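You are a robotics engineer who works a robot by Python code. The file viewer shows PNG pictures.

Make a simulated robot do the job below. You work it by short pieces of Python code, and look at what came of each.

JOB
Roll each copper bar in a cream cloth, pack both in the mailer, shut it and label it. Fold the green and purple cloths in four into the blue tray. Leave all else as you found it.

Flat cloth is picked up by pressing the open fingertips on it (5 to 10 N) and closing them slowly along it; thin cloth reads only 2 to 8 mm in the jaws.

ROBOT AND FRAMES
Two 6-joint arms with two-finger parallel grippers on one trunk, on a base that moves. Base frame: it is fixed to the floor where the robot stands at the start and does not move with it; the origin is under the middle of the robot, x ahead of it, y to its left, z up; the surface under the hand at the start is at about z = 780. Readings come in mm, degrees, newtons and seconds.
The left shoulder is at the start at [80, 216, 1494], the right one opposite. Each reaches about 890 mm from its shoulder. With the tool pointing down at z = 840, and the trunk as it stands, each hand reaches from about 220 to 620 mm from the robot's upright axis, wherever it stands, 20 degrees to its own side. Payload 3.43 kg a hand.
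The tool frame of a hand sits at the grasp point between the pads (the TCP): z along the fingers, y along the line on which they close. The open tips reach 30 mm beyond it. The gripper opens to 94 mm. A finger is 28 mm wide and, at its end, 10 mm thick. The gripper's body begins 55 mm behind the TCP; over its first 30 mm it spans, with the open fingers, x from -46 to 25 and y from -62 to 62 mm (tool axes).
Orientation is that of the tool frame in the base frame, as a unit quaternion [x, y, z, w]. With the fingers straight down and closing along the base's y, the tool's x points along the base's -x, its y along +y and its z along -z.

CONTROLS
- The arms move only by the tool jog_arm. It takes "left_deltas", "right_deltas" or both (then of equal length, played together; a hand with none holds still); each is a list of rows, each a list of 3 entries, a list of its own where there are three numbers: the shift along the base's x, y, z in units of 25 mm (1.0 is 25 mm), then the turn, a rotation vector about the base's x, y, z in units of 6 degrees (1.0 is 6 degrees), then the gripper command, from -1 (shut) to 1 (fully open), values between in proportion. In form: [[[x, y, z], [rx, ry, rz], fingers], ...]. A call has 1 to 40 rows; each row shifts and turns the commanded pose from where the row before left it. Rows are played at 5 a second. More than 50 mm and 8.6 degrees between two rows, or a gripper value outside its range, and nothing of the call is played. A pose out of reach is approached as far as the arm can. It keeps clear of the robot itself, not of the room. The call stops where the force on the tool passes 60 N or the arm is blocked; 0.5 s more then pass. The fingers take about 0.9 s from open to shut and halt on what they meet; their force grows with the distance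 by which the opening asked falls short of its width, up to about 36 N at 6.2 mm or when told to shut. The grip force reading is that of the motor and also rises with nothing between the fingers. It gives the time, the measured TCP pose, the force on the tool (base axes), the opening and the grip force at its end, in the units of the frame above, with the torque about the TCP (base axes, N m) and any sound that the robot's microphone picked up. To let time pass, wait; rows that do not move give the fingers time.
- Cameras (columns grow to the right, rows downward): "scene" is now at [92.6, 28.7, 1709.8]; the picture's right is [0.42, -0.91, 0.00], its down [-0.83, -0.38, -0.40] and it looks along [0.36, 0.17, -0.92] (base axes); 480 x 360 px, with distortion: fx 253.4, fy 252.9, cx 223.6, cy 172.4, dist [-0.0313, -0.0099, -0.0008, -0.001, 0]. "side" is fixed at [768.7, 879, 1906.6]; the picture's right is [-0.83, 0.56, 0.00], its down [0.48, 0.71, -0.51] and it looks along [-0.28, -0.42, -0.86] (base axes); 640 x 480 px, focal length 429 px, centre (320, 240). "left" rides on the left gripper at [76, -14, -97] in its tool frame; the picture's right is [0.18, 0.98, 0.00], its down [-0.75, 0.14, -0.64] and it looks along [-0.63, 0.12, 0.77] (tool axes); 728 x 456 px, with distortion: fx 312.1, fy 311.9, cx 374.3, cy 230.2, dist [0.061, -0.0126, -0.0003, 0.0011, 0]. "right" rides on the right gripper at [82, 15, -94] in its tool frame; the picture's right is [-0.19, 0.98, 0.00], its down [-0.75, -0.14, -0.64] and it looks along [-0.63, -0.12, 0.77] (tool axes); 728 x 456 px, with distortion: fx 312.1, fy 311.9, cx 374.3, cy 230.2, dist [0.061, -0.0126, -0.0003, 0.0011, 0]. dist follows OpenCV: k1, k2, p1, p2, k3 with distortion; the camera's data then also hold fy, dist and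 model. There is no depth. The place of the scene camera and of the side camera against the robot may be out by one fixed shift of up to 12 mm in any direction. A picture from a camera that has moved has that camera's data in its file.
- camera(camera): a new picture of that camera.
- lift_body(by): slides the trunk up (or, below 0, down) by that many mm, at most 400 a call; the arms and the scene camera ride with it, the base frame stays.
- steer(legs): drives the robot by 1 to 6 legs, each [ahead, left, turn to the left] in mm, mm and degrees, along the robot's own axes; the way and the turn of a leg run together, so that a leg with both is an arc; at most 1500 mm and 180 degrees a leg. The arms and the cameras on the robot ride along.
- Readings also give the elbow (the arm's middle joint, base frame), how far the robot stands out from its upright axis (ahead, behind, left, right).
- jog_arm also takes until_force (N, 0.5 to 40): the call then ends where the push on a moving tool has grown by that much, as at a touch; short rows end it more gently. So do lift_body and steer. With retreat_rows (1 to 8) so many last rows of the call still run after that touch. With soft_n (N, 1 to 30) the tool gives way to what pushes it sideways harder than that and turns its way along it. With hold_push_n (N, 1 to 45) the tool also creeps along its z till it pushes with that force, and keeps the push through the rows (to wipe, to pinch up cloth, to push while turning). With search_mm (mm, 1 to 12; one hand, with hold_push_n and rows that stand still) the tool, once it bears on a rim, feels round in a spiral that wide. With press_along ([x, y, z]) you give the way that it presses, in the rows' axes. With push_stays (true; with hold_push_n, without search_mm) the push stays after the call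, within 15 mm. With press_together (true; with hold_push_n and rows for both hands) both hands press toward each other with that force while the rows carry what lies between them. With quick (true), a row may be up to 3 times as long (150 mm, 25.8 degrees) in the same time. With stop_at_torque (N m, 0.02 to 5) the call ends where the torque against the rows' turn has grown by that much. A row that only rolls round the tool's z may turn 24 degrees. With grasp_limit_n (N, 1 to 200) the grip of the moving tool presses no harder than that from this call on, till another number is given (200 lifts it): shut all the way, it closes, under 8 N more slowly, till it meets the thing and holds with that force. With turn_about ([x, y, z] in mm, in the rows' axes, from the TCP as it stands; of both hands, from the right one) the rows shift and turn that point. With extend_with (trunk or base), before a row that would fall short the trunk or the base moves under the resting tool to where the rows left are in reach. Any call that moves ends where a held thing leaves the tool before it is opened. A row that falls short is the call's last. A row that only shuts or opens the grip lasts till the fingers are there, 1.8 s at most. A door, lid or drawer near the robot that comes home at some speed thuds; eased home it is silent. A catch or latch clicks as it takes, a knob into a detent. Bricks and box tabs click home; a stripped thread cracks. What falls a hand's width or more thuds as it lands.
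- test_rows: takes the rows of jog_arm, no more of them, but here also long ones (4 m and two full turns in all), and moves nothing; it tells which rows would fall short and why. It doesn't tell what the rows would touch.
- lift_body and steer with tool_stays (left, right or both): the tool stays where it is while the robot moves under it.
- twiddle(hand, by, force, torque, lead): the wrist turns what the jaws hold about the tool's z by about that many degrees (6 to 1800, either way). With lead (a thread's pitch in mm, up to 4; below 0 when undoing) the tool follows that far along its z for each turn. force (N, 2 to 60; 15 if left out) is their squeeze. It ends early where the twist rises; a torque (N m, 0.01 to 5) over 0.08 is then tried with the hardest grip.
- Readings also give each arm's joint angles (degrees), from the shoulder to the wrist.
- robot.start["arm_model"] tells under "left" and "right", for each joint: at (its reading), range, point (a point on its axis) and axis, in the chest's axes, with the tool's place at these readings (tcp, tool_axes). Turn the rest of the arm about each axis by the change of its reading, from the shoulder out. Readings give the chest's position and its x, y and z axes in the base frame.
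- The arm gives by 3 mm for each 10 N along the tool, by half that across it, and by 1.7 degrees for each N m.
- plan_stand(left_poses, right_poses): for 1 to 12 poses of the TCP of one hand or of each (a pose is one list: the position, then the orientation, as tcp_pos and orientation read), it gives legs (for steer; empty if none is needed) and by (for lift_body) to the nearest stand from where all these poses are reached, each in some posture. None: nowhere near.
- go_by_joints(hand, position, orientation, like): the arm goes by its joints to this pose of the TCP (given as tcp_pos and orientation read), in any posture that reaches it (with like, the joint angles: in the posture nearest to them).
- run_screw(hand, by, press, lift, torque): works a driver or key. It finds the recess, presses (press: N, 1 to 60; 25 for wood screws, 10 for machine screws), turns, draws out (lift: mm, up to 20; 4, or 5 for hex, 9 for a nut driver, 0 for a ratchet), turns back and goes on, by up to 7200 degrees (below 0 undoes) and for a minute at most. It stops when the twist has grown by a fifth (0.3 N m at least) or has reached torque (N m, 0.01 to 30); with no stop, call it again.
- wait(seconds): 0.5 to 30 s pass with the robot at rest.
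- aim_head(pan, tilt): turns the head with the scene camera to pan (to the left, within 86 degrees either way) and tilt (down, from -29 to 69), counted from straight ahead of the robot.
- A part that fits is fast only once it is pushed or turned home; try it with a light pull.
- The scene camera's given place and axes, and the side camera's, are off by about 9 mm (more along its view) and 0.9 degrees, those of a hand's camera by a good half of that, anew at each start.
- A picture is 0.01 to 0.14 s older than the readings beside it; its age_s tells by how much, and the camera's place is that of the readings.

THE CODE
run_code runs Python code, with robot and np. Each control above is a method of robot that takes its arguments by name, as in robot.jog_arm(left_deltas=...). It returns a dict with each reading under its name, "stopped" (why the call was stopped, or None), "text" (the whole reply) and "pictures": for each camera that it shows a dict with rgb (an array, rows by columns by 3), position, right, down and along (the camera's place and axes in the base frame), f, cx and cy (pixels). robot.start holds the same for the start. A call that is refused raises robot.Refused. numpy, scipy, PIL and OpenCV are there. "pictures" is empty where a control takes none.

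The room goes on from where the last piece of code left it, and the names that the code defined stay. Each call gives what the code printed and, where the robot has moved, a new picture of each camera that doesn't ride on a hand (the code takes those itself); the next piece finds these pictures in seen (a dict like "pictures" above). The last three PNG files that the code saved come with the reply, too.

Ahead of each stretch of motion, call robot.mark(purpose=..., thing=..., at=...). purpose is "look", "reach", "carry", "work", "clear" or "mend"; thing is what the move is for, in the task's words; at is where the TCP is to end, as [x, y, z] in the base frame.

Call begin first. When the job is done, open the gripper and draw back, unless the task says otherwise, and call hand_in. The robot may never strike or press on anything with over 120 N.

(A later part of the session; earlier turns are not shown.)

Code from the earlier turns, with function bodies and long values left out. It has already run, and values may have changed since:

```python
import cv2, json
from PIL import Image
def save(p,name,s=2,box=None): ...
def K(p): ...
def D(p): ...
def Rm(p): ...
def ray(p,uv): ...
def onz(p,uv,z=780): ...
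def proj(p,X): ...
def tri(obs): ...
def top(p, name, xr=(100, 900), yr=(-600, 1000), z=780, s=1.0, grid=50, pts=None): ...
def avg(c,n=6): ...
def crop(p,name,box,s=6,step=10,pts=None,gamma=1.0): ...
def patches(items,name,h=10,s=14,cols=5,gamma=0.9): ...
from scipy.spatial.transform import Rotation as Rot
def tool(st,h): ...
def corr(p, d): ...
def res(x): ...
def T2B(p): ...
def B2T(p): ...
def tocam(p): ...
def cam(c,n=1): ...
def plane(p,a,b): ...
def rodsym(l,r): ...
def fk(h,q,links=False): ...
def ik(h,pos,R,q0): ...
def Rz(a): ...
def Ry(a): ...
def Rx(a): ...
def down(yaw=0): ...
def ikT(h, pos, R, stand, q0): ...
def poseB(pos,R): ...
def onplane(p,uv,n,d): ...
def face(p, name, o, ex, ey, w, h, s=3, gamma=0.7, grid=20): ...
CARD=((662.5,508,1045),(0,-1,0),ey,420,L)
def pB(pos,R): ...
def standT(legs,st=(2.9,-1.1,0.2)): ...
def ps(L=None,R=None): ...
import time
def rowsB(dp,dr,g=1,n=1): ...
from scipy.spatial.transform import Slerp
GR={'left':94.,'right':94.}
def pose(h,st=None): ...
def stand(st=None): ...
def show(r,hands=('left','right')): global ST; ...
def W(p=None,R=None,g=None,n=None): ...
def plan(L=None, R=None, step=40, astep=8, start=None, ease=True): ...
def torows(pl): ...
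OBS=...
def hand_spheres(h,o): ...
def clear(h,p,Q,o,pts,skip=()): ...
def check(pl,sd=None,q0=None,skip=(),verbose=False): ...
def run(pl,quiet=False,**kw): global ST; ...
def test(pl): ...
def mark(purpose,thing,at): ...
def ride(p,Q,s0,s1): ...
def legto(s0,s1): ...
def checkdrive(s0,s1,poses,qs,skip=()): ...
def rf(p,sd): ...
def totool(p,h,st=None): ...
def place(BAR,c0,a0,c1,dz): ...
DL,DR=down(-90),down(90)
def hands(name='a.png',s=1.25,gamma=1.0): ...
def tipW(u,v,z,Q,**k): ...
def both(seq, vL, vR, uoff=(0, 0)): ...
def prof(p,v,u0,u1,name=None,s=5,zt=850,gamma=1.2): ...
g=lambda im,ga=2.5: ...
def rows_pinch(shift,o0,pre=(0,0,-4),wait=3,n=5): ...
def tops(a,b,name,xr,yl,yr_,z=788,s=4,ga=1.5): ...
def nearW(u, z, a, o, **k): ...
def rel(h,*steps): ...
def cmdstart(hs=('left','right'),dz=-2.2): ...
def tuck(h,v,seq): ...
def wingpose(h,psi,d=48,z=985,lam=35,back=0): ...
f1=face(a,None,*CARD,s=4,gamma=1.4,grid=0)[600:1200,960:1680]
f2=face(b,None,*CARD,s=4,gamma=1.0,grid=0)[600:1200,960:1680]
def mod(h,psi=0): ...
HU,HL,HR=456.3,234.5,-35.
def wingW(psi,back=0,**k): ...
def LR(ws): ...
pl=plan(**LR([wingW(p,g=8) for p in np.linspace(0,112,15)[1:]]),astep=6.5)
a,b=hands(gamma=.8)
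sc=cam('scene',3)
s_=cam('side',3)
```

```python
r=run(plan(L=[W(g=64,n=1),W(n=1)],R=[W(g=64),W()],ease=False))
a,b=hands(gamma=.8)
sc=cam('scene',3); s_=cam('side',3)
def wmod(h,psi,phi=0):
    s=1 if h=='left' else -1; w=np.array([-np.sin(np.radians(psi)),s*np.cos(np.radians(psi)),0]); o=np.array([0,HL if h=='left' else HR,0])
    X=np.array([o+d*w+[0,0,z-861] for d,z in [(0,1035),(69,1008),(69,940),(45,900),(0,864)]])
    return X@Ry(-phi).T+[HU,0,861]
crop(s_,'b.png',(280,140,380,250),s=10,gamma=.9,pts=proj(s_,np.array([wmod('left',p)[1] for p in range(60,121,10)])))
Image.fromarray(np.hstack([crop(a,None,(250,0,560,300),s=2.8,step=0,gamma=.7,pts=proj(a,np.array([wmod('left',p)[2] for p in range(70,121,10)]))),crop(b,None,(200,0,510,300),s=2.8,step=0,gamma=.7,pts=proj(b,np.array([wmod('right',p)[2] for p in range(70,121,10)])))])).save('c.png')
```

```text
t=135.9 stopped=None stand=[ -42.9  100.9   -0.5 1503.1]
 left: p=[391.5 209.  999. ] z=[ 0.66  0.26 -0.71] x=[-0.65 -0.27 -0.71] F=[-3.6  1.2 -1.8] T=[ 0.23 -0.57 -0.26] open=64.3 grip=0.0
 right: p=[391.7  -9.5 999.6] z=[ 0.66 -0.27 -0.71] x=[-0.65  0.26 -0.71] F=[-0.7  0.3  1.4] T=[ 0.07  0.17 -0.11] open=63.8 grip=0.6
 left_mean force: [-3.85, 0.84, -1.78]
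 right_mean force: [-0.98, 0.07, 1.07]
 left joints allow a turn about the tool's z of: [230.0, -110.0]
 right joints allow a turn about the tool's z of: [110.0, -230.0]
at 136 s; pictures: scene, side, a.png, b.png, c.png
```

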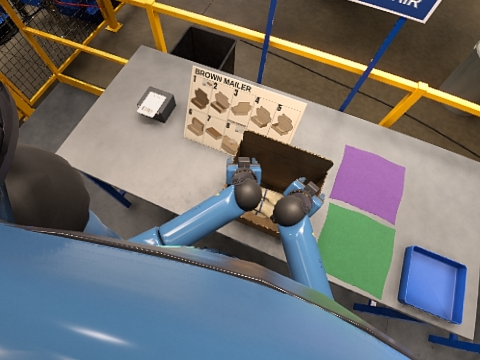

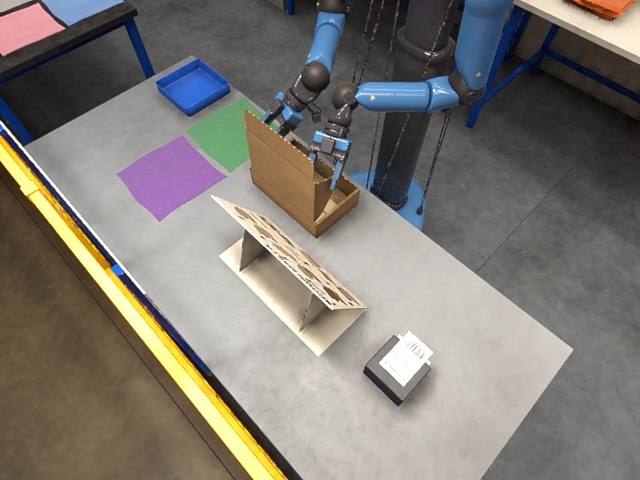

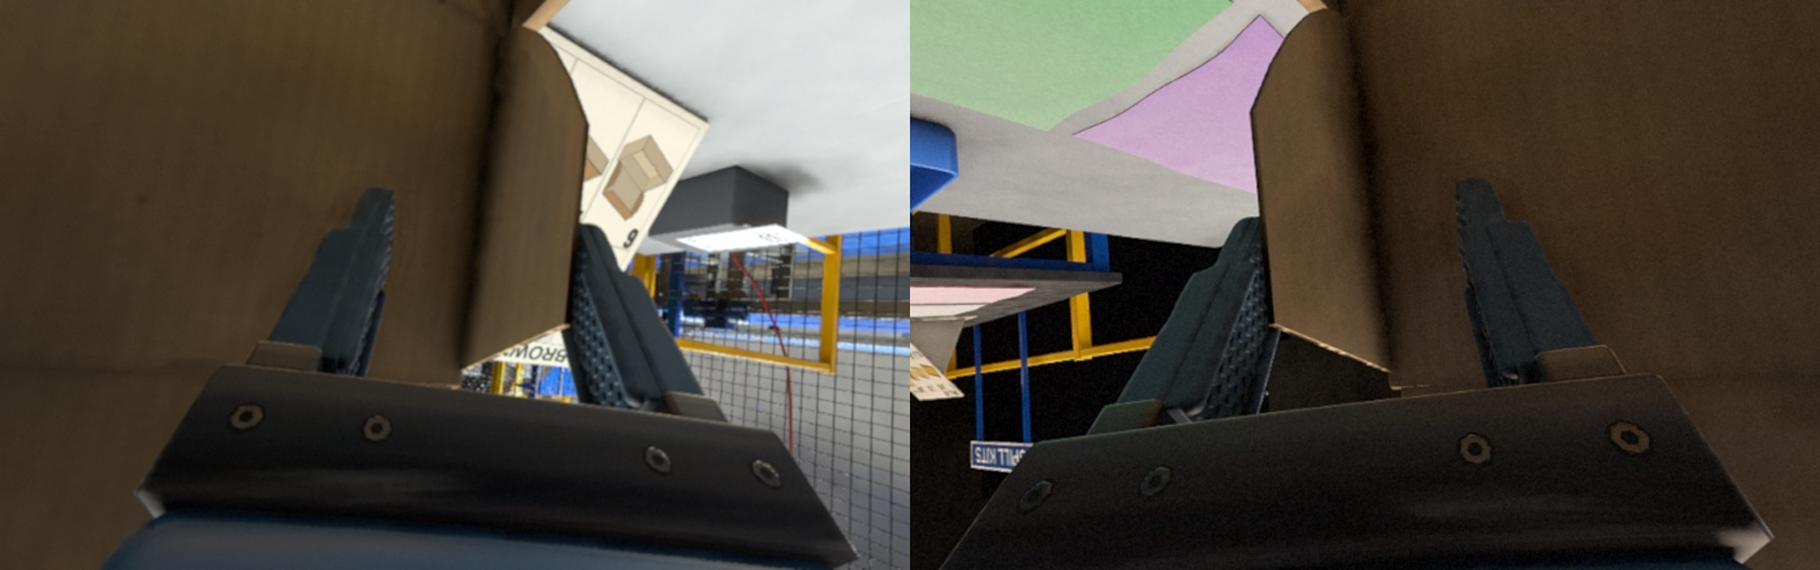

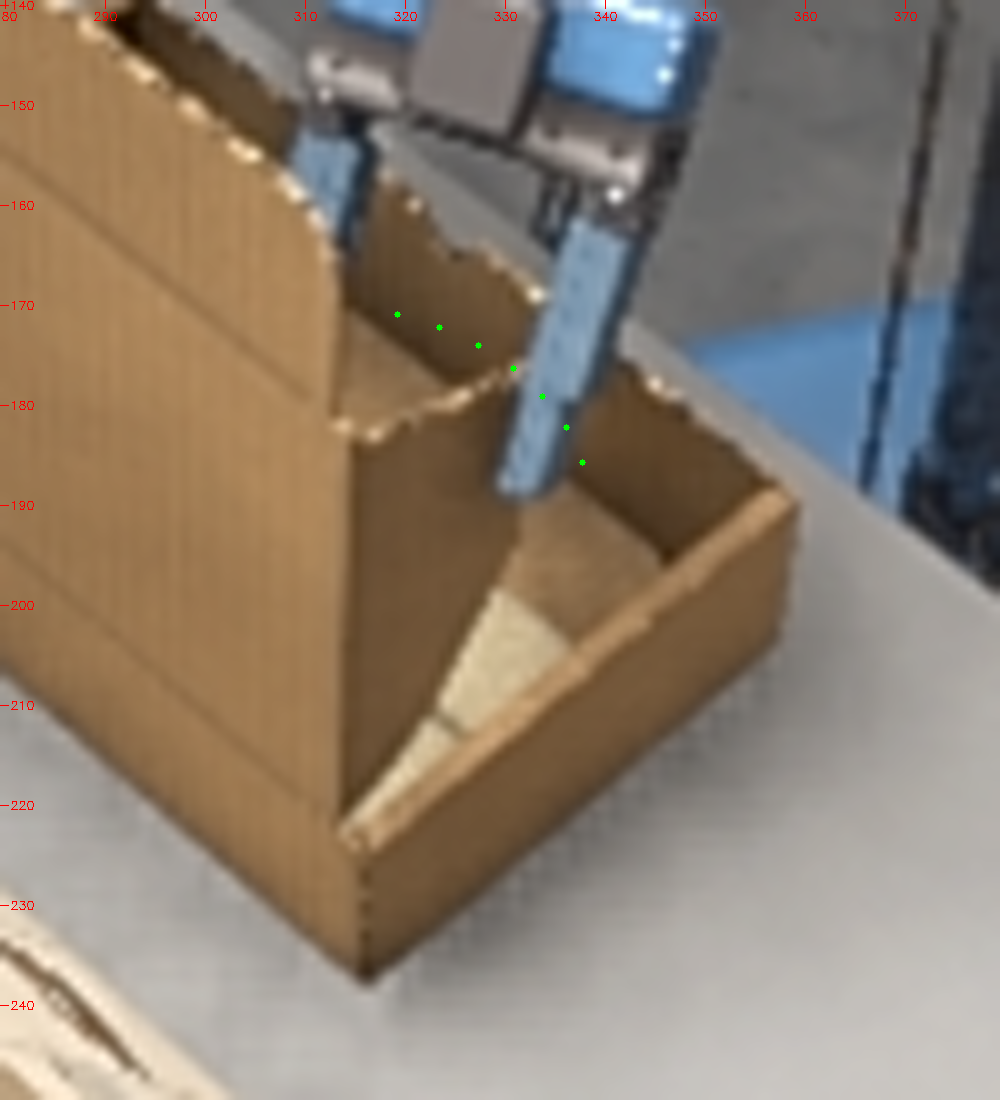

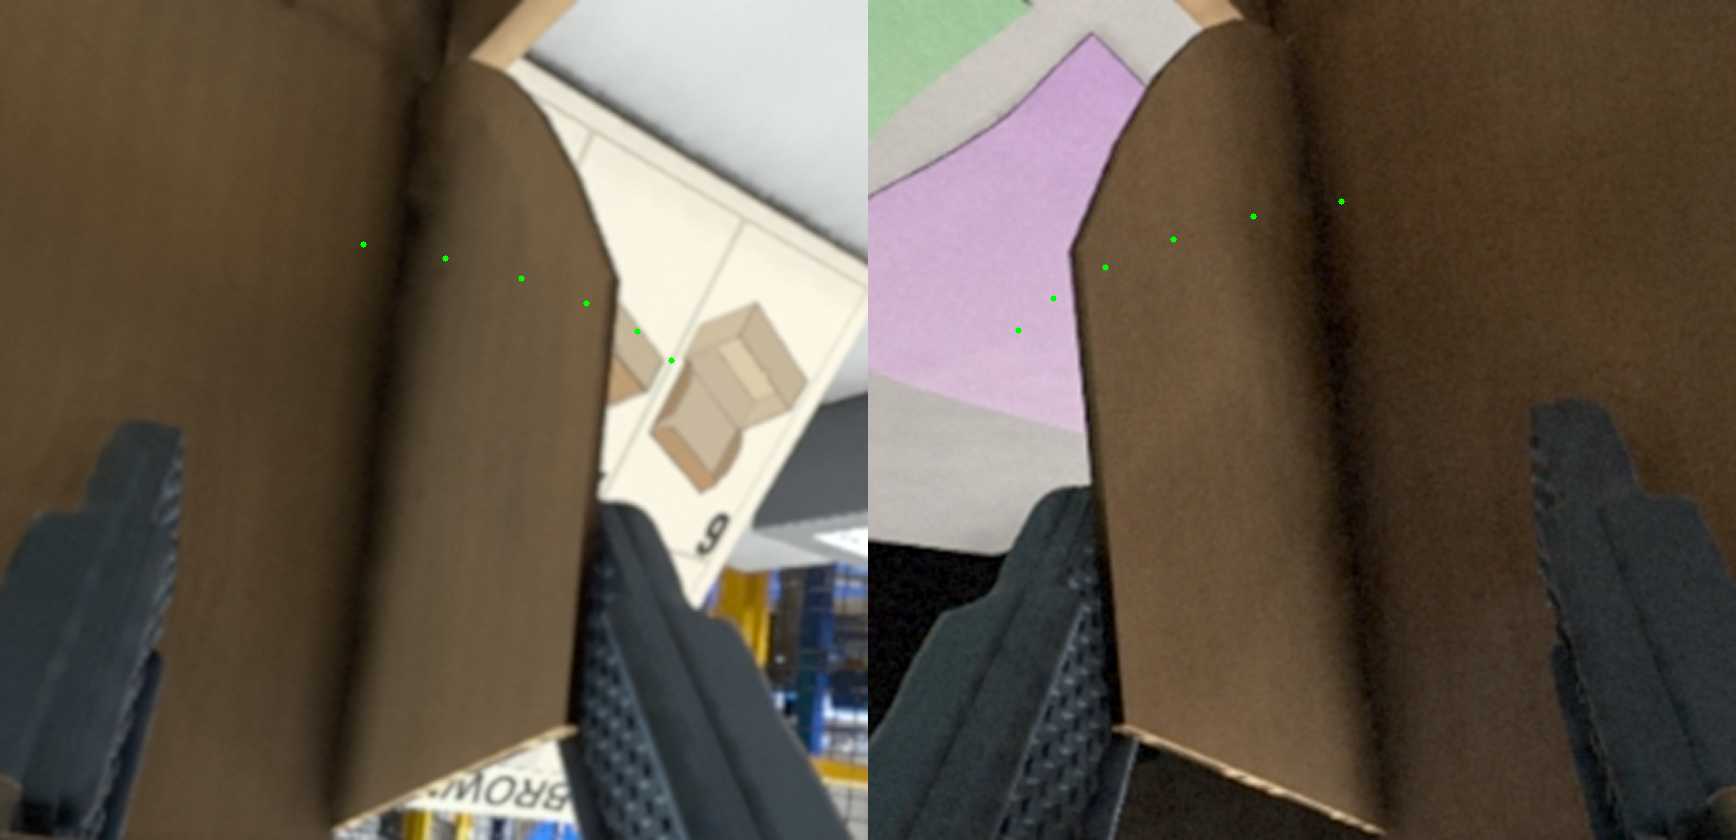

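```python
r=run(plan(L=[W(g=94,n=1)],R=[W(g=94)],ease=False))
time.sleep(0.5)
a=cam('left'); b=cam('right')
Image.fromarray(np.hstack([crop(a,None,(250,0,560,300),s=2.8,step=20,gamma=.7,pts=proj(a,np.array([wmod('left',p)[k] for p in range(60,121,10) for k in (1,2)]))),crop(b,None,(200,0,510,300),s=2.8,step=20,gamma=.7,pts=proj(b,np.array([wmod('right',p)[k] for p in range(60,121,10) for k in (1,2)])))])).save('c.png')
```

```text
t=136.9 stopped=None stand=[ -42.6  101.    -0.5 1503.1]
 left: p=[391.7 209.2 999.8] z=[ 0.66  0.26 -0.71] x=[-0.65 -0.27 -0.71] F=[-2.3  0.6 -3.6] T=[ 0.35 -0.64 -0.15] open=93.9 grip=0.1
 right: p=[392.1  -9.3 999.4] z=[ 0.65 -0.27 -0.71] x=[-0.66  0.26 -0.71] F=[-0.3  1.3  1.1] T=[ 0.04  0.17 -0.18] open=93.9 grip=0.4
 left_mean force: [-3.0, 0.33, -2.89]
 right_mean force: [-0.47, 0.53, 1.0]
 left joints allow a turn about the tool's z of: [230.0, -110.0]
 right joints allow a turn about the tool's z of: [110.0, -230.0]
at 137 s; pictures: scene, side, c.png
```

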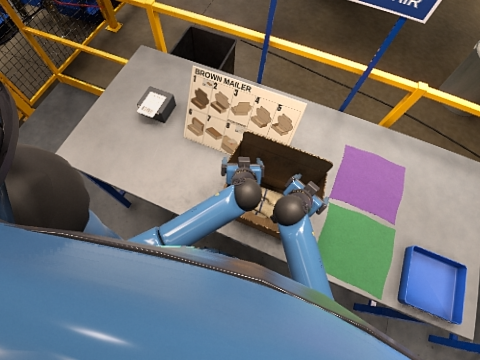

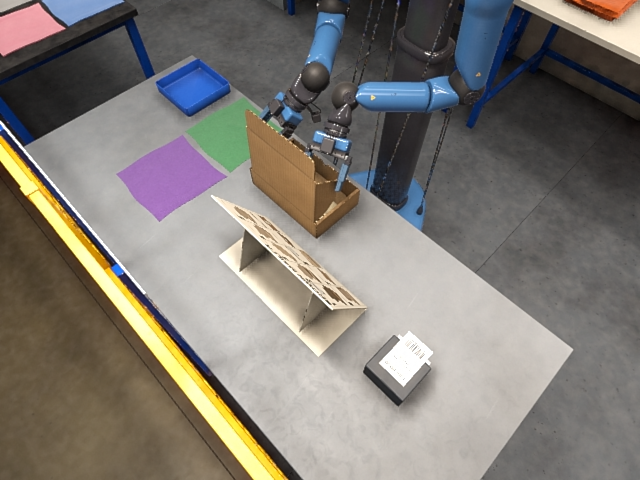

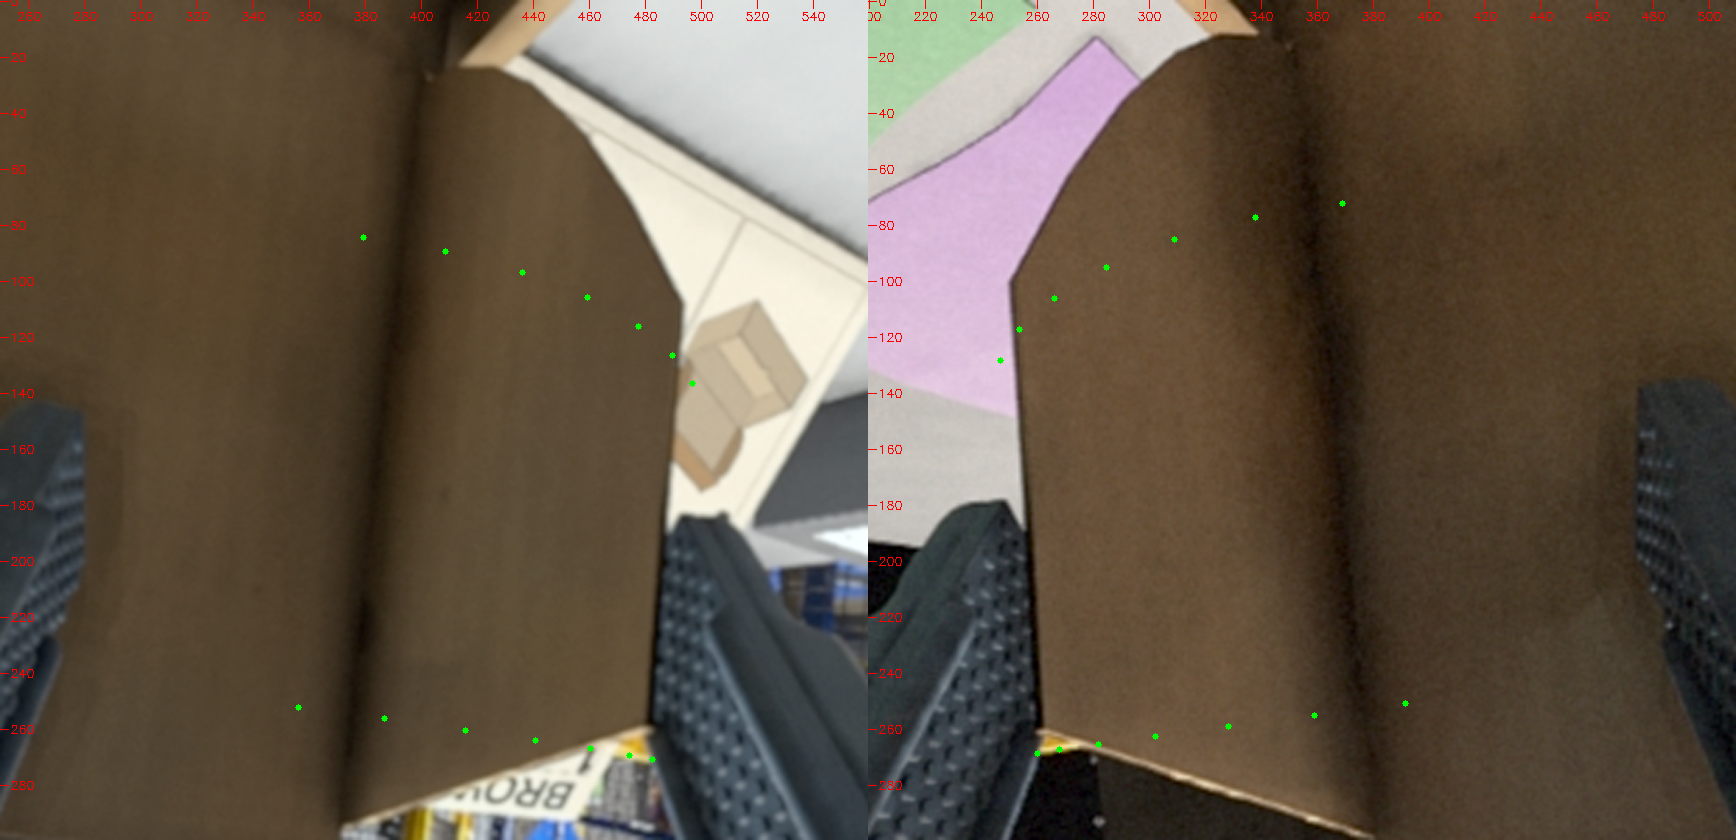

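```python
FZ=1040.
def flapW(beta,r=42,v=100,D_=None,**k):
    Q=Ry(-beta)@(DR if D_ is None else D_); tip=np.array([HU-r*np.sin(np.radians(beta)),v,FZ+r*np.cos(np.radians(beta))])
    return W(tip-30*Q[:,2],Q,**k)
def mouldW(h,phi,d,g,s=135,lam=50,**k):
    # d: how far the fingertips' leading corner stands outside the wing's crease; the far pad lies 1 mm behind the lid
    sg=1 if h=='left' else -1; Q=Rx(-sg*lam)@(DL if h=='left' else DR)
    corner=np.array([2.6-g/2,(HL if h=='left' else HR)+sg*d,s])
    tip=corner+14*Q[:,0]*(1 if Q[1,0]*sg>0 else -1)
    A=Ry(-phi); return W(A@(tip-30*Q[:,2])+[HU,0,861],A@Q,g=g,**k)
print(mouldW('left',0,-14,48)['p'],mouldW('left',0,-14,48)['R'])
def back(h,d,**k): p,Q=pose(h); return W(p-d*Q[:,2],Q,**k)
pre=mouldW('left',0,62,36)
Lw=[back('left',48,n=2),W(np.array([345,290,1035.]),Rz(65)@Rx(-47)@DL,g=60),W(np.array([400,330,1025.]),Rz(25)@Rx(-50)@DL,g=40),pre]
Q0=pose('right')[1]; Qf=Ry(-8)@DR; sl=Slerp([0,1],Rot.from_matrix([Q0,Qf]))
Rw=[back('right',48,n=2),W((350,25,1095),sl(.45).as_matrix(),g=60),W((400,80,1152),sl(.85).as_matrix(),g=30),W(np.array([HU-1,100,1124.])-30*Qf[:,2],Qf,g=26)]
pl=plan(L=Lw,R=Rw)
OBS0=dict(OBS); OBS['wings']=((395,234,880),(458,272,1030)); OBS['wingR']=((395,-72,880),(458,-34,1030))
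q=check(pl); test(pl)
st={'right':(pl['right'][0][-1],Qf,26)}
pl2=plan(R=[flapW(8,g=7)]+[flapW(b_) for b_ in range(18,119,10)],start=st,astep=7); q2=check(pl2,q0=q,skip=('lid',),verbose=True)
```

```text
[ 434.9   252.48 1004.56] [[-0.    1.    0.  ]
 [ 0.64  0.   -0.77]
 [-0.77 -0.   -0.64]]
rows 20 clear {'left': (-5, 'wings', 'finger', 0), 'right': (-5, 'wingR', 'finger', 0)} ik err {'left': 0, 'right': 25.1} jump {'left': 24, 'right': 10} hands apart (11, 2) q end {'left': [23.0, 13.0, 0.0, 80.0, 48.0, -109.0, -103.0], 'right': [-30.0, 19.0, 0.0, 108.0, -5.0, -115.0, -63.0]}
left hand would fall short: row 11, 12, 13 (row 11: the arm would meet the robot's body; short by 4.0 mm and 2.0 degrees; another posture of the arm reaches the last pose; with extend_with the robot looks for a place from which the rows are in reach)
right hand would fall short: row 15, 16, 17, 18, 20 (row 15: joint 5 at its end (1 is at the shoulder); short by 16.0 mm and 8.0 degrees; no clear posture reaches the last pose from here; it does with the base -100.0 mm ahead and 0.0 to the left; it does with the tool turned by [3.0, -15.0, 0.0] degrees about the base axes; with extend_with the robot looks for a place from which the rows are in reach)
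0 right [ 451.  100. 1154.] [ -30.   19.    0.  108.   -5. -115.  -63.] 25.1 (153, 'wingR', 'finger')
1 right [ 450.  100. 1130.] [ -30.   19.    0.  106.   -4. -115.  -63.] 12.9 (140, 'wings', 'finger')
2 right [ 444.  100. 1110.] [ -31.   18.    0.  106.   -6. -114.  -63.] 0.0 (131, 'wings', 'finger')
3 right [ 435.  100. 1109.] [ -33.   13.    0.  111.  -10. -109.  -62.] 0.0 (131, 'wingR', 'finger')
4 right [ 427.  100. 1106.] [ -35.    9.    0.  115.  -14. -103.  -61.] 0.0 (129, 'wings', 'finger')
5 right [ 420.  100. 1102.] [-38.   4.   0. 117. -18. -96. -59.] 0.0 (128, 'wings', 'finger')
6 right [ 413.  100. 1097.] [-41.  -0.   0. 119. -23. -89. -55.] 0.0 (127, 'wingR', 'finger')
7 right [ 406.  100. 1092.] [-44.  -4.   0. 119. -29. -81. -51.] 0.0 (125, 'wingR', 'hand')
8 right [ 401.  100. 1086.] [-47.  -8.   0. 118. -35. -74. -45.] 0.0 (119, 'wingR', 'hand')
9 right [ 396.  100. 1079.] [-49. -11.   0. 116. -43. -67. -38.] 0.0 (113, 'wingR', 'hand')
10 right [ 392.  100. 1072.] [-52. -13.   0. 113. -53. -62. -29.] 0.0 (108, 'wingR', 'hand')
11 right [ 388.  100. 1064.] [-54. -14.   0. 109. -64. -58. -19.] 0.0 (104, 'wingR', 'hand')
12 right [ 386.  100. 1056.] [-56. -14.   0. 103. -75. -56.  -8.] 0.0 (100, 'wingR', 'hand')
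13 right [ 385.  100. 1047.] [-56. -14.   0.  97. -87. -56.   4.] 0.0 (98, 'wingR', 'hand')
14 right [ 384.  100. 1039.] [-57. -13.   0.  90. -99. -57.  16.] 0.0 (96, 'wingR', 'hand')
15 right [ 385.  100. 1031.] [ -56.  -10.    0.   82. -110.  -61.   26.] 0.0 (93, 'boxF', 'hand')
16 right [ 386.  100. 1022.] [ -55.   -7.    0.   72. -120.  -66.   36.] 0.0 (74, 'boxF', 'hand')
17 right [ 389.  100. 1014.] [ -53.   -3.    0.   61. -129.  -73.   45.] 0.0 (58, 'boxF', 'hand')
18 right [ 392.  100. 1008.] [ -52.    2.    0.   51. -134.  -80.   51.] 0.0 (43, 'boxF', 'hand')
19 right [ 393.  100. 1006.] [ -51.    4.    0.   46. -137.  -83.   54.] 0.0 (34, 'boxF', 'hand')
rows 19 clear {'right': (34, 'boxF', 'hand', 19)} ik err {'right': 25.1} jump {'right': 12} hands apart (1000000000.0, 0) q end {'right': [-51.0, 4.0, 0.0, 46.0, -137.0, -83.0, 54.0]}
at 137 s; pictures: scene, side
```

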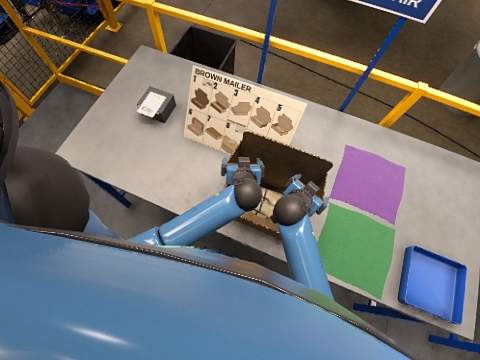

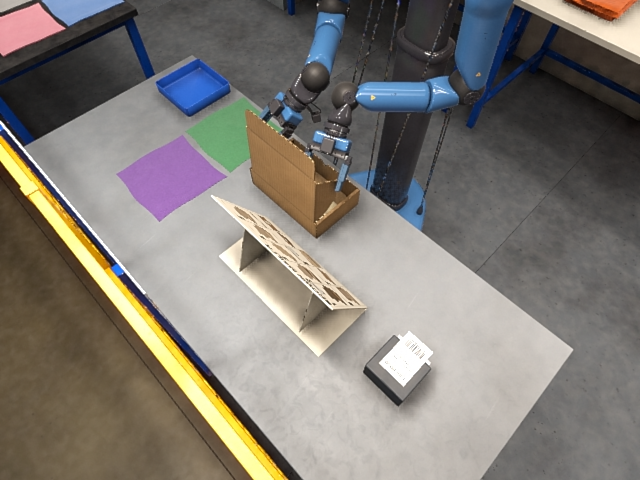

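```python
import inspect
print(OBS)
print(pose('left'),pose('right'),stand())
```

```text
{'lid': ((452, -36, 858), (460, 234, 1113)), 'wings': ((395, 234, 880), (458, 272, 1030)), 'boxF': ((273, -50, 780), (279, 248, 861)), 'boxL': ((273, 236, 780), (458, 248, 861)), 'boxR': ((273, -50, 780), (458, -38, 861)), 'disp': ((540, 611, 780), (651, 734, 854)), 'label': ((505, 633, 852), (623, 714, 856)), 'tray': ((232, -642, 780), (430, -438, 822)), 'card0': ((510.0, 88, 780.0), (527.0, 509, 806.5)), 'card1': ((525.3, 88, 806.5), (542.3, 509, 833.0)), 'card2': ((540.6, 88, 833.0), (557.6, 509, 859.5)), 'card3': ((555.9, 88, 859.5), (572.9, 509, 886.0)), 'card4': ((571.2, 88, 886.0), (588.2, 509, 912.5)), 'card5': ((586.5, 88, 912.5), (603.5, 509, 939.0)), 'card6': ((601.8, 88, 939.0), (618.8, 509, 965.5)), 'card7': ((617.1, 88, 965.5), (634.1, 509, 992.0)), 'card8': ((632.4, 88, 992.0), (649.4, 509, 1018.5)), 'card9': ((647.7, 88, 1018.5), (664.7, 509, 1045.0)), 'wingR': ((395, -72, 880), (458, -34, 1030))}
(array([391.74, 209.2 , 999.8 ]), array([[-0.65, -0.37,  0.66],
       [-0.27,  0.93,  0.26],
       [-0.71, -0.  , -0.71]])) (array([392.1 ,  -9.34, 999.4 ]), array([[-0.66,  0.38,  0.65],
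       [ 0.26,  0.93, -0.27],
       [-0.71, -0.01, -0.71]])) [ -42.63  100.98   -0.49 1503.1 ]
at 137 s; pictures: none, as the robot has not moved
```

```python
a,b=hands('a.png',1.1)
s=cam('side'); sc=cam('scene')
save(s['rgb'],'b.png',1.8); save(sc['rgb'],'c.png',2.2)
```

```text
at 137 s; pictures: a.png, b.png, c.png
```

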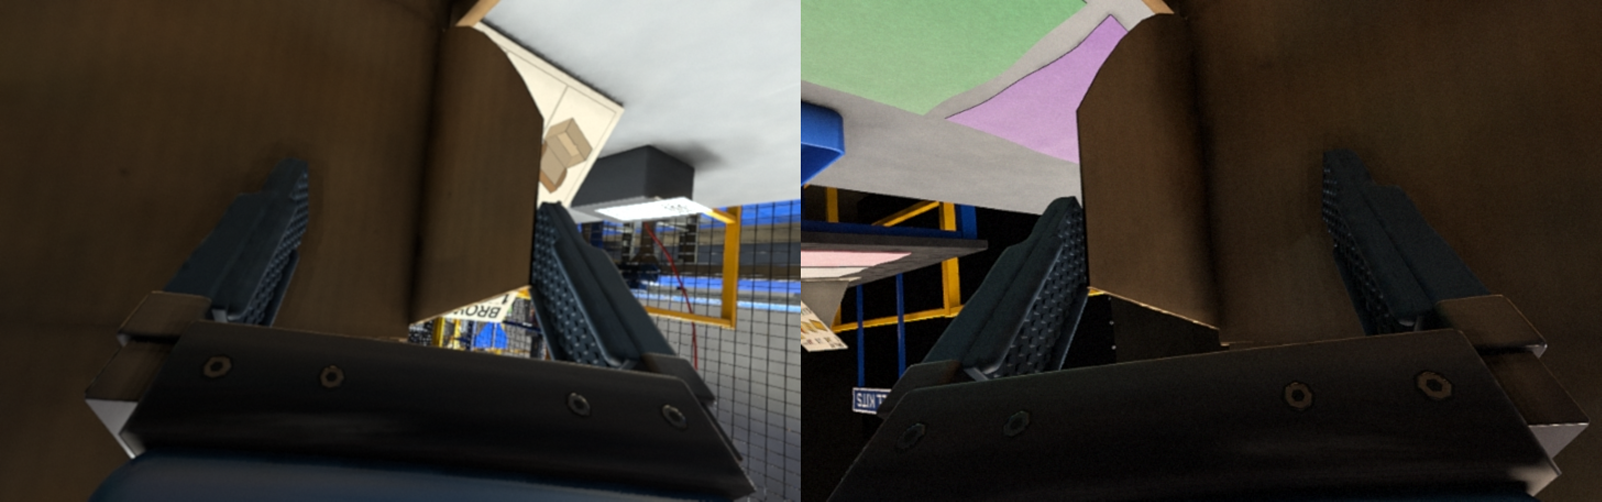

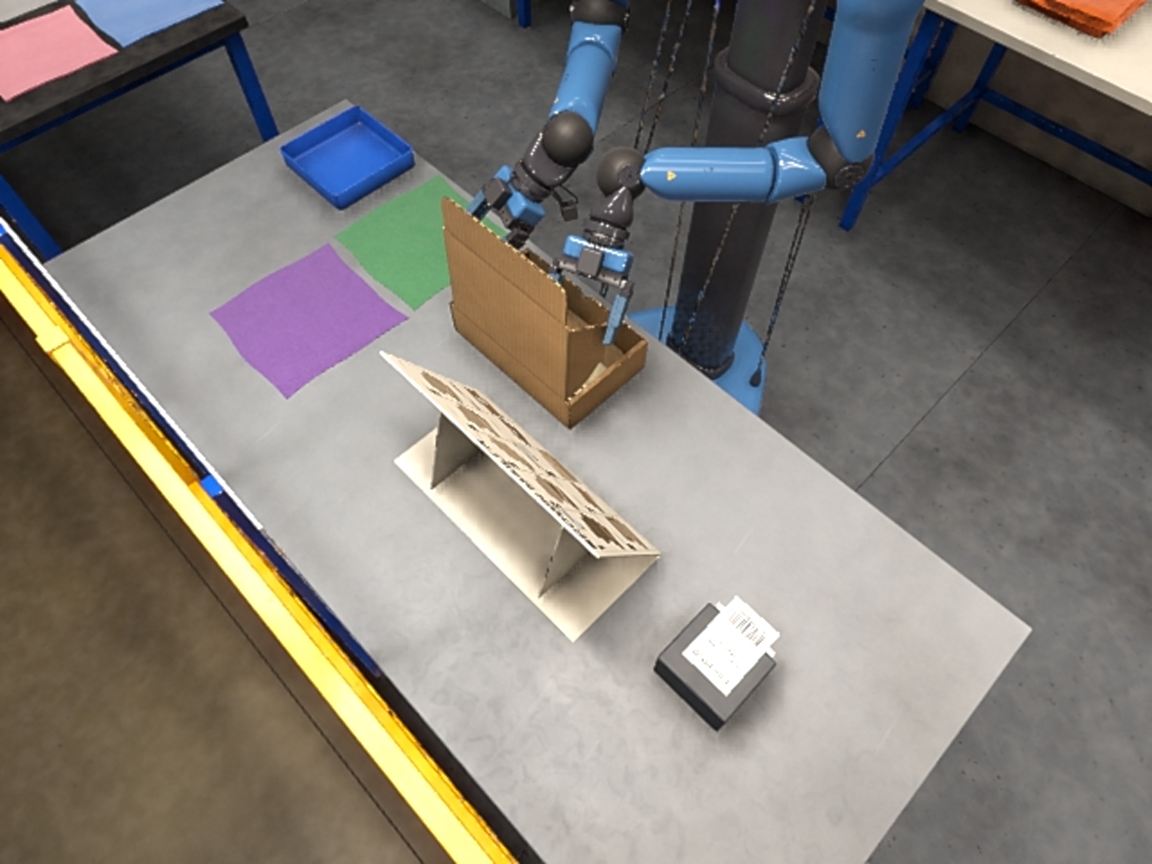

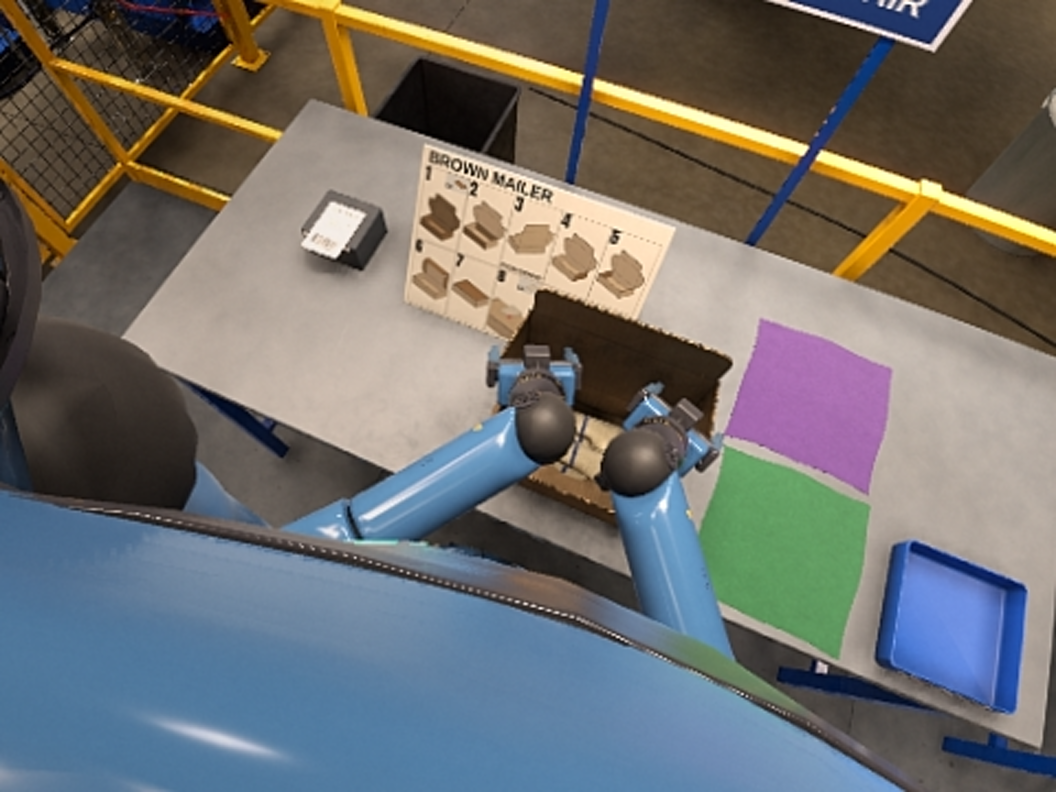

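```python
def slerpR(A,B,t): return Slerp([0,1],Rot.from_matrix([A,B]))(t).as_matrix()
wl=lambda psi,b,**k: W(*wingpose('left',psi,z=978,lam=45,back=b),**k)
wr=lambda psi,b,**k: W(*wingpose('right',psi,z=978,lam=45,back=b),**k)
QF=Ry(-30)@DR; Q1=wr(92,48)['R']
L=[wl(90,35),wl(58,58),wl(28,60,g=70),mouldW('left',0,62,36),W()]
R=[wr(92,48),W((368,5,1100),slerpR(Q1,QF,.55)),W((398,62,1124),QF),W((420,80,1120),QF),flapW(30,v=80)]
pl=plan(L,R); q=check(pl,verbose=True); test(pl)
pl2=plan(None,[flapW(30,v=80,g=8,n=4)]+[flapW(b,v=80) for b in range(40,116,15)],start={'right':(R[-1]['p'],R[-1]['R'],94)})
q2=check(pl2,q0=q,skip=('lid',))
```

```text
0 left [ 392.  209. 1000.] [-36. -13.   0. 111. -39. -74.  62.] 0.0 (-5, 'wings', 'finger')
0 right [392.  -9. 999.] [-36. -13.   0. 110. -39. -74.  61.] 0.0 (-5, 'wingR', 'finger')
1 left [ 386.  213. 1004.] [-35. -16.   0. 113. -37. -71.  58.] 0.0 (-2, 'wings', 'finger')
1 right [ 384.  -14. 1005.] [-36. -15.   0. 113. -37. -72.  58.] 0.0 (1, 'wingR', 'finger')
2 left [ 372.  222. 1014.] [-32. -21.   0. 119. -32. -66.  49.] 0.0 (5, 'wings', 'finger')
2 right [ 366.  -24. 1017.] [-33. -21.   0. 119. -33. -67.  49.] 0.0 (13, 'wingR', 'finger')
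3 left [ 364.  230. 1022.] [-27. -24.   0. 123. -25. -60.  36.] 0.0 (11, 'wings', 'finger')
3 right [ 355.  -31. 1028.] [-30. -25.   0. 124. -27. -63.  39.] 0.0 (20, 'wingR', 'finger')
4 left [ 362.  239. 1026.] [-21. -26.   0. 125. -16. -56.  23.] 0.0 (14, 'wings', 'finger')
4 right [ 353.  -31. 1039.] [-27. -26.   0. 127. -22. -62.  28.] 0.0 (15, 'wingR', 'finger')
5 left [ 362.  248. 1030.] [-15. -27.   0. 126.  -7. -54.  10.] 0.0 (20, 'wings', 'finger')
5 right [ 354.  -29. 1050.] [-26. -25.   0. 129. -19. -65.  18.] 0.0 (14, 'wingR', 'finger')
6 left [ 362.  257. 1033.] [ -9. -28.   0. 127.   2. -54.  -3.] 0.0 (26, 'wings', 'finger')
6 right [ 356.  -24. 1061.] [-26. -24.   0. 130. -18. -68.   9.] 0.0 (19, 'wingR', 'finger')
7 left [ 362.  266. 1035.] [ -2. -28.   0. 127.  12. -56. -17.] 0.0 (30, 'wings', 'finger')
7 right [ 358.  -18. 1072.] [-26. -22.   0. 132. -16. -72.   1.] 0.0 (27, 'wingR', 'finger')
8 left [ 363.  274. 1038.] [  4. -27.   0. 127.  20. -60. -29.] 0.0 (29, 'wings', 'finger')
8 right [ 361.  -12. 1082.] [-27. -20.   0. 133. -15. -76.  -8.] 0.0 (40, 'wingR', 'finger')
9 left [ 363.  283. 1039.] [  9. -26.   0. 126.  27. -64. -39.] 0.0 (30, 'wings', 'finger')
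9 right [ 364.   -4. 1091.] [-28. -18.   0. 134. -15. -80. -15.] 0.0 (35, 'lid', 'finger')
10 left [ 363.  291. 1040.] [ 14. -24.   0. 126.  32. -70. -47.] 0.0 (33, 'wings', 'finger')
10 right [ 367.    3. 1098.] [-28. -16.   0. 134. -14. -83. -23.] 0.0 (29, 'lid', 'finger')
11 left [ 364.  299. 1041.] [ 19. -22.   0. 124.  36. -76. -55.] 0.0 (36, 'wings', 'finger')
11 right [ 371.   11. 1105.] [-29. -13.   0. 134. -14. -87. -30.] 0.0 (23, 'lid', 'finger')
12 left [ 369.  309. 1041.] [ 22. -18.   0. 122.  40. -82. -61.] 0.0 (35, 'wings', 'finger')
12 right [ 376.   22. 1111.] [-30. -10.   0. 133. -14. -91. -37.] 0.0 (16, 'lid', 'finger')
13 left [ 377.  318. 1041.] [ 25. -14.   0. 119.  42. -87. -67.] 0.0 (30, 'wings', 'finger')
13 right [ 381.   34. 1116.] [-32.  -7.   0. 132. -15. -94. -44.] 0.0 (12, 'lid', 'finger')
14 left [ 387.  326. 1041.] [ 26. -10.   0. 115.  44. -92. -71.] 0.0 (24, 'wings', 'finger')
14 right [ 387.   46. 1120.] [-33.  -4.   0. 130. -16. -97. -50.] 0.0 (10, 'lid', 'finger')
15 left [ 397.  332. 1042.] [ 27.  -6.   0. 112.  45. -97. -75.] 0.0 (22, 'wings', 'finger')
15 right [ 393.   56. 1123.] [-34.  -2.   0. 128. -16. -99. -57.] 0.0 (10, 'lid', 'finger')
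16 left [ 406.  333. 1041.] [  27.   -3.    0.  108.   46. -100.  -79.] 0.0 (21, 'wings', 'finger')
16 right [ 399.   63. 1124.] [ -35.    0.    0.  126.  -17. -101.  -63.] 0.0 (10, 'lid', 'finger')
17 left [ 418.  332. 1033.] [  26.    2.    0.  101.   48. -103.  -85.] 0.0 (21, 'wings', 'finger')
17 right [ 406.   70. 1124.] [ -35.    2.    0.  125.  -17. -101.  -62.] 0.0 (11, 'lid', 'finger')
18 left [ 430.  330. 1019.] [  25.    6.    0.   92.   49. -105.  -92.] 0.0 (23, 'wings', 'finger')
18 right [ 413.   76. 1123.] [ -35.    3.    0.  123.  -17. -100.  -62.] 0.0 (13, 'lid', 'finger')
19 left [ 439.  329. 1007.] [  24.   11.    0.   83.   49. -107.  -99.] 0.0 (25, 'wings', 'finger')
19 right [ 419.   79. 1121.] [ -35.    4.    0.  122.  -17. -100.  -62.] 0.0 (16, 'lid', 'finger')
20 left [ 441.  328. 1005.] [  23.   13.    0.   80.   48. -109. -103.] 0.0 (27, 'wings', 'finger')
20 right [ 420.   80. 1116.] [-35.   4.   0. 121. -17. -99. -62.] 0.0 (14, 'lid', 'finger')
21 left [ 441.  328. 1005.] [  23.   13.    0.   80.   48. -109. -103.] 0.0 (27, 'wings', 'finger')
21 right [ 420.   80. 1102.] [-35.   3.   0. 119. -17. -96. -61.] 0.0 (8, 'lid', 'finger')
rows 21 clear {'left': (-5, 'wings', 'finger', 0), 'right': (-5, 'wingR', 'finger', 0)} ik err {'left': 0, 'right': 0} jump {'left': 14, 'right': 11} hands apart (32, 0) q end {'left': [23.0, 13.0, 0.0, 80.0, 48.0, -109.0, -103.0], 'right': [-35.0, 3.0, 0.0, 119.0, -17.0, -96.0, -61.0]}
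every row is in reach
rows 17 clear {'right': (47, 'boxF', 'hand', 17)} ik err {'right': 0} jump {'right': 14} hands apart (1000000000.0, 0) q end {'right': [-49.0, -2.0, 0.0, 56.0, -135.0, -77.0, 51.0]}
at 137 s; pictures: scene, side
```

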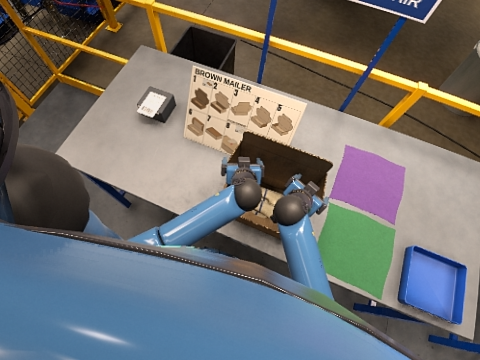

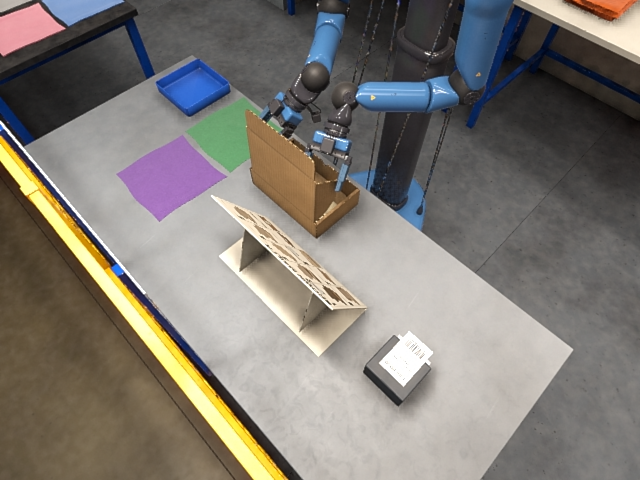

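```python
mark('reach','mailer',R[-1]['p'])
r=run(pl)
a,b=hands('a.png',1.1,0.75)
s=cam('side'); crop(s,'b.png',(200,80,400,260),s=5,step=0)
```

```text
t=141.6 stopped=None stand=[ -42.8  100.9   -0.5 1503.1]
 left: p=[ 440.3  328.5 1004.5] z=[ 0.   -0.77 -0.64] x=[-0.    0.64 -0.77] F=[-1.8 -1.2 -1.4] T=[-0.14 -0.13  0.35] open=36.0 grip=0.1
 right: p=[ 419.8   79.9 1102.2] z=[ 0.49 -0.   -0.87] x=[-0.01 -1.   -0.  ] F=[ 3.8  1.2 -1.1] T=[-0.05  0.29 -0.04] open=93.8 grip=0.1
 left joints allow a turn about the tool's z of: [70.0, -270.0]
 right joints allow a turn about the tool's z of: [230.0, -110.0]
at 142 s; pictures: scene, side, a.png, b.png
```

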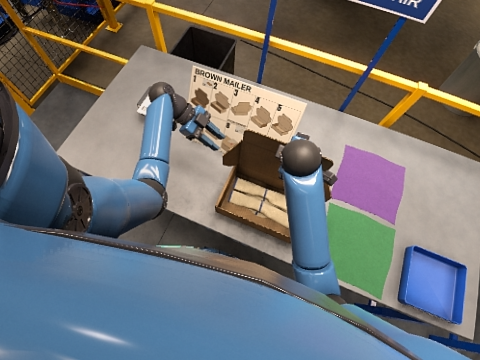

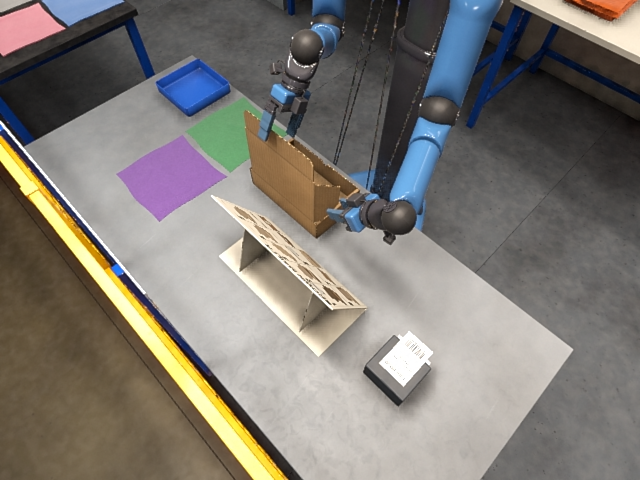

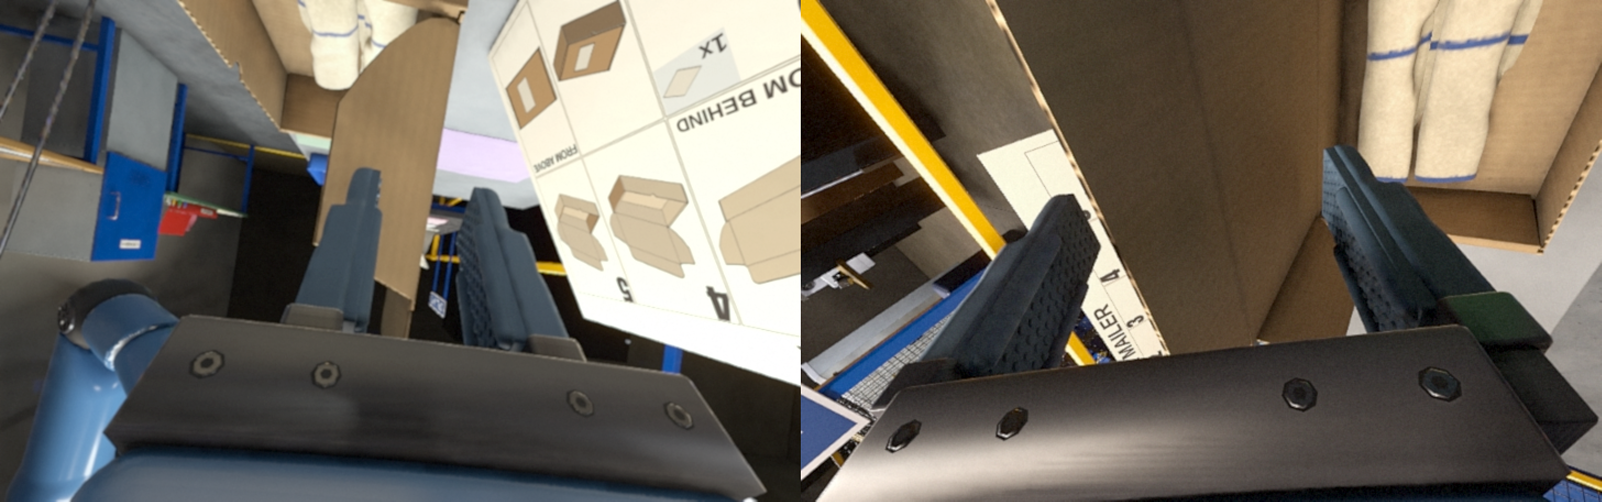

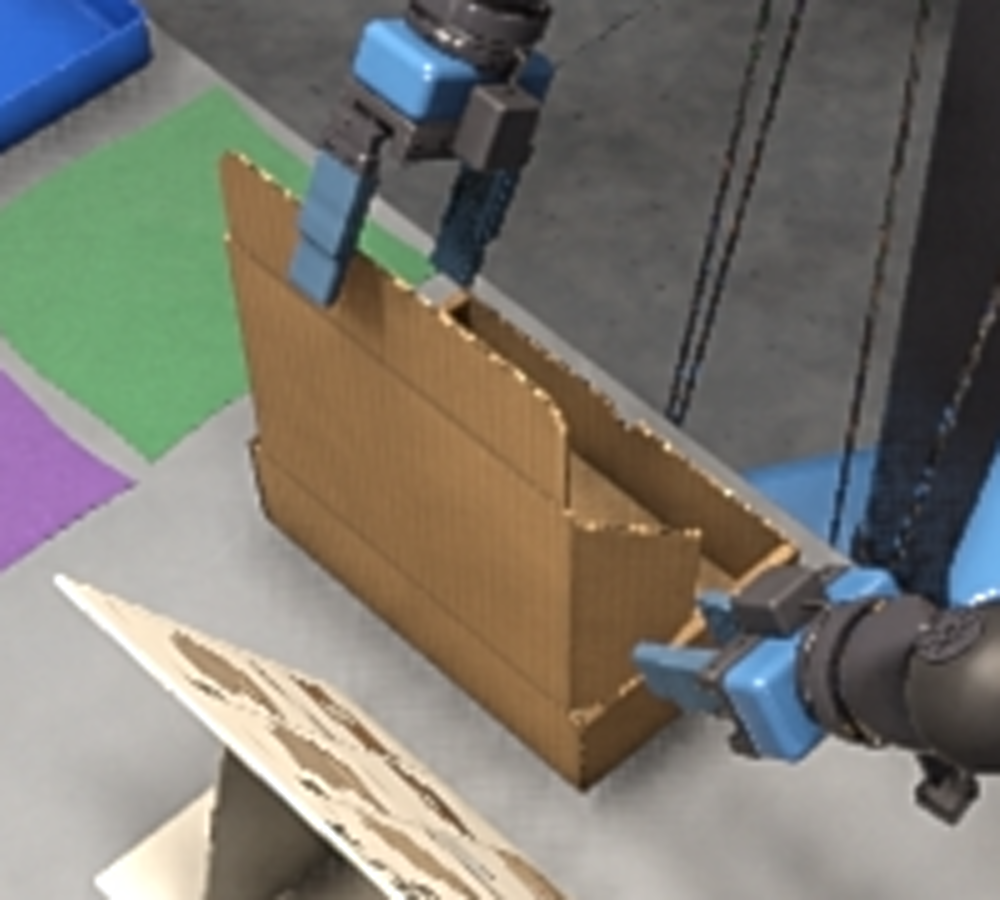

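```python
def overlay(p,name,polys,box=None,s=2,gamma=0.8):
    H,Wd=p['rgb'].shape[:2]; box=box or (0,0,Wd,H)
    im=crop(p,None,box,s=s,step=0,gamma=gamma)
    cols=[(0,255,0),(255,0,0),(0,128,255),(255,255,0),(255,0,255),(0,255,255)]
    for i,X in enumerate(polys):
        X=np.array(X,float); D=np.vstack([np.linspace(X[j],X[j+1],12) for j in range(len(X)-1)])
        uv=(proj(p,D)-[box[0],box[1]]+.5)*s
        cv2.polylines(im,[uv.round().astype(np.int32)],False,cols[i%6],1,cv2.LINE_AA)
    Image.fromarray(im).save(name); return im
def fmod(beta,phi=0):
    b=np.radians(beta); d=np.array([-np.sin(b),0,np.cos(b)])
    X=np.array([[0,-30,FZ-861],[0,-30,FZ-861]+71*d,[0,230,FZ-861]+71*d,[0,230,FZ-861],[0,-30,FZ-861]])
    return X@Ry(-phi).T+[HU,0,861]
overlay(a,'a.png',[wmod('left',x) for x in (40,50,60,70)],(200,0,520,340),s=3)
overlay(b,'b.png',[fmod(0)]+[wmod('left',x) for x in (50,60)],None,s=1.6)
overlay(s,'c.png',[wmod('left',x) for x in (40,50,60,70)]+[fmod(0)],(230,90,380,250),s=6)
```

```text
at 142 s; pictures: a.png, b.png, c.png
```

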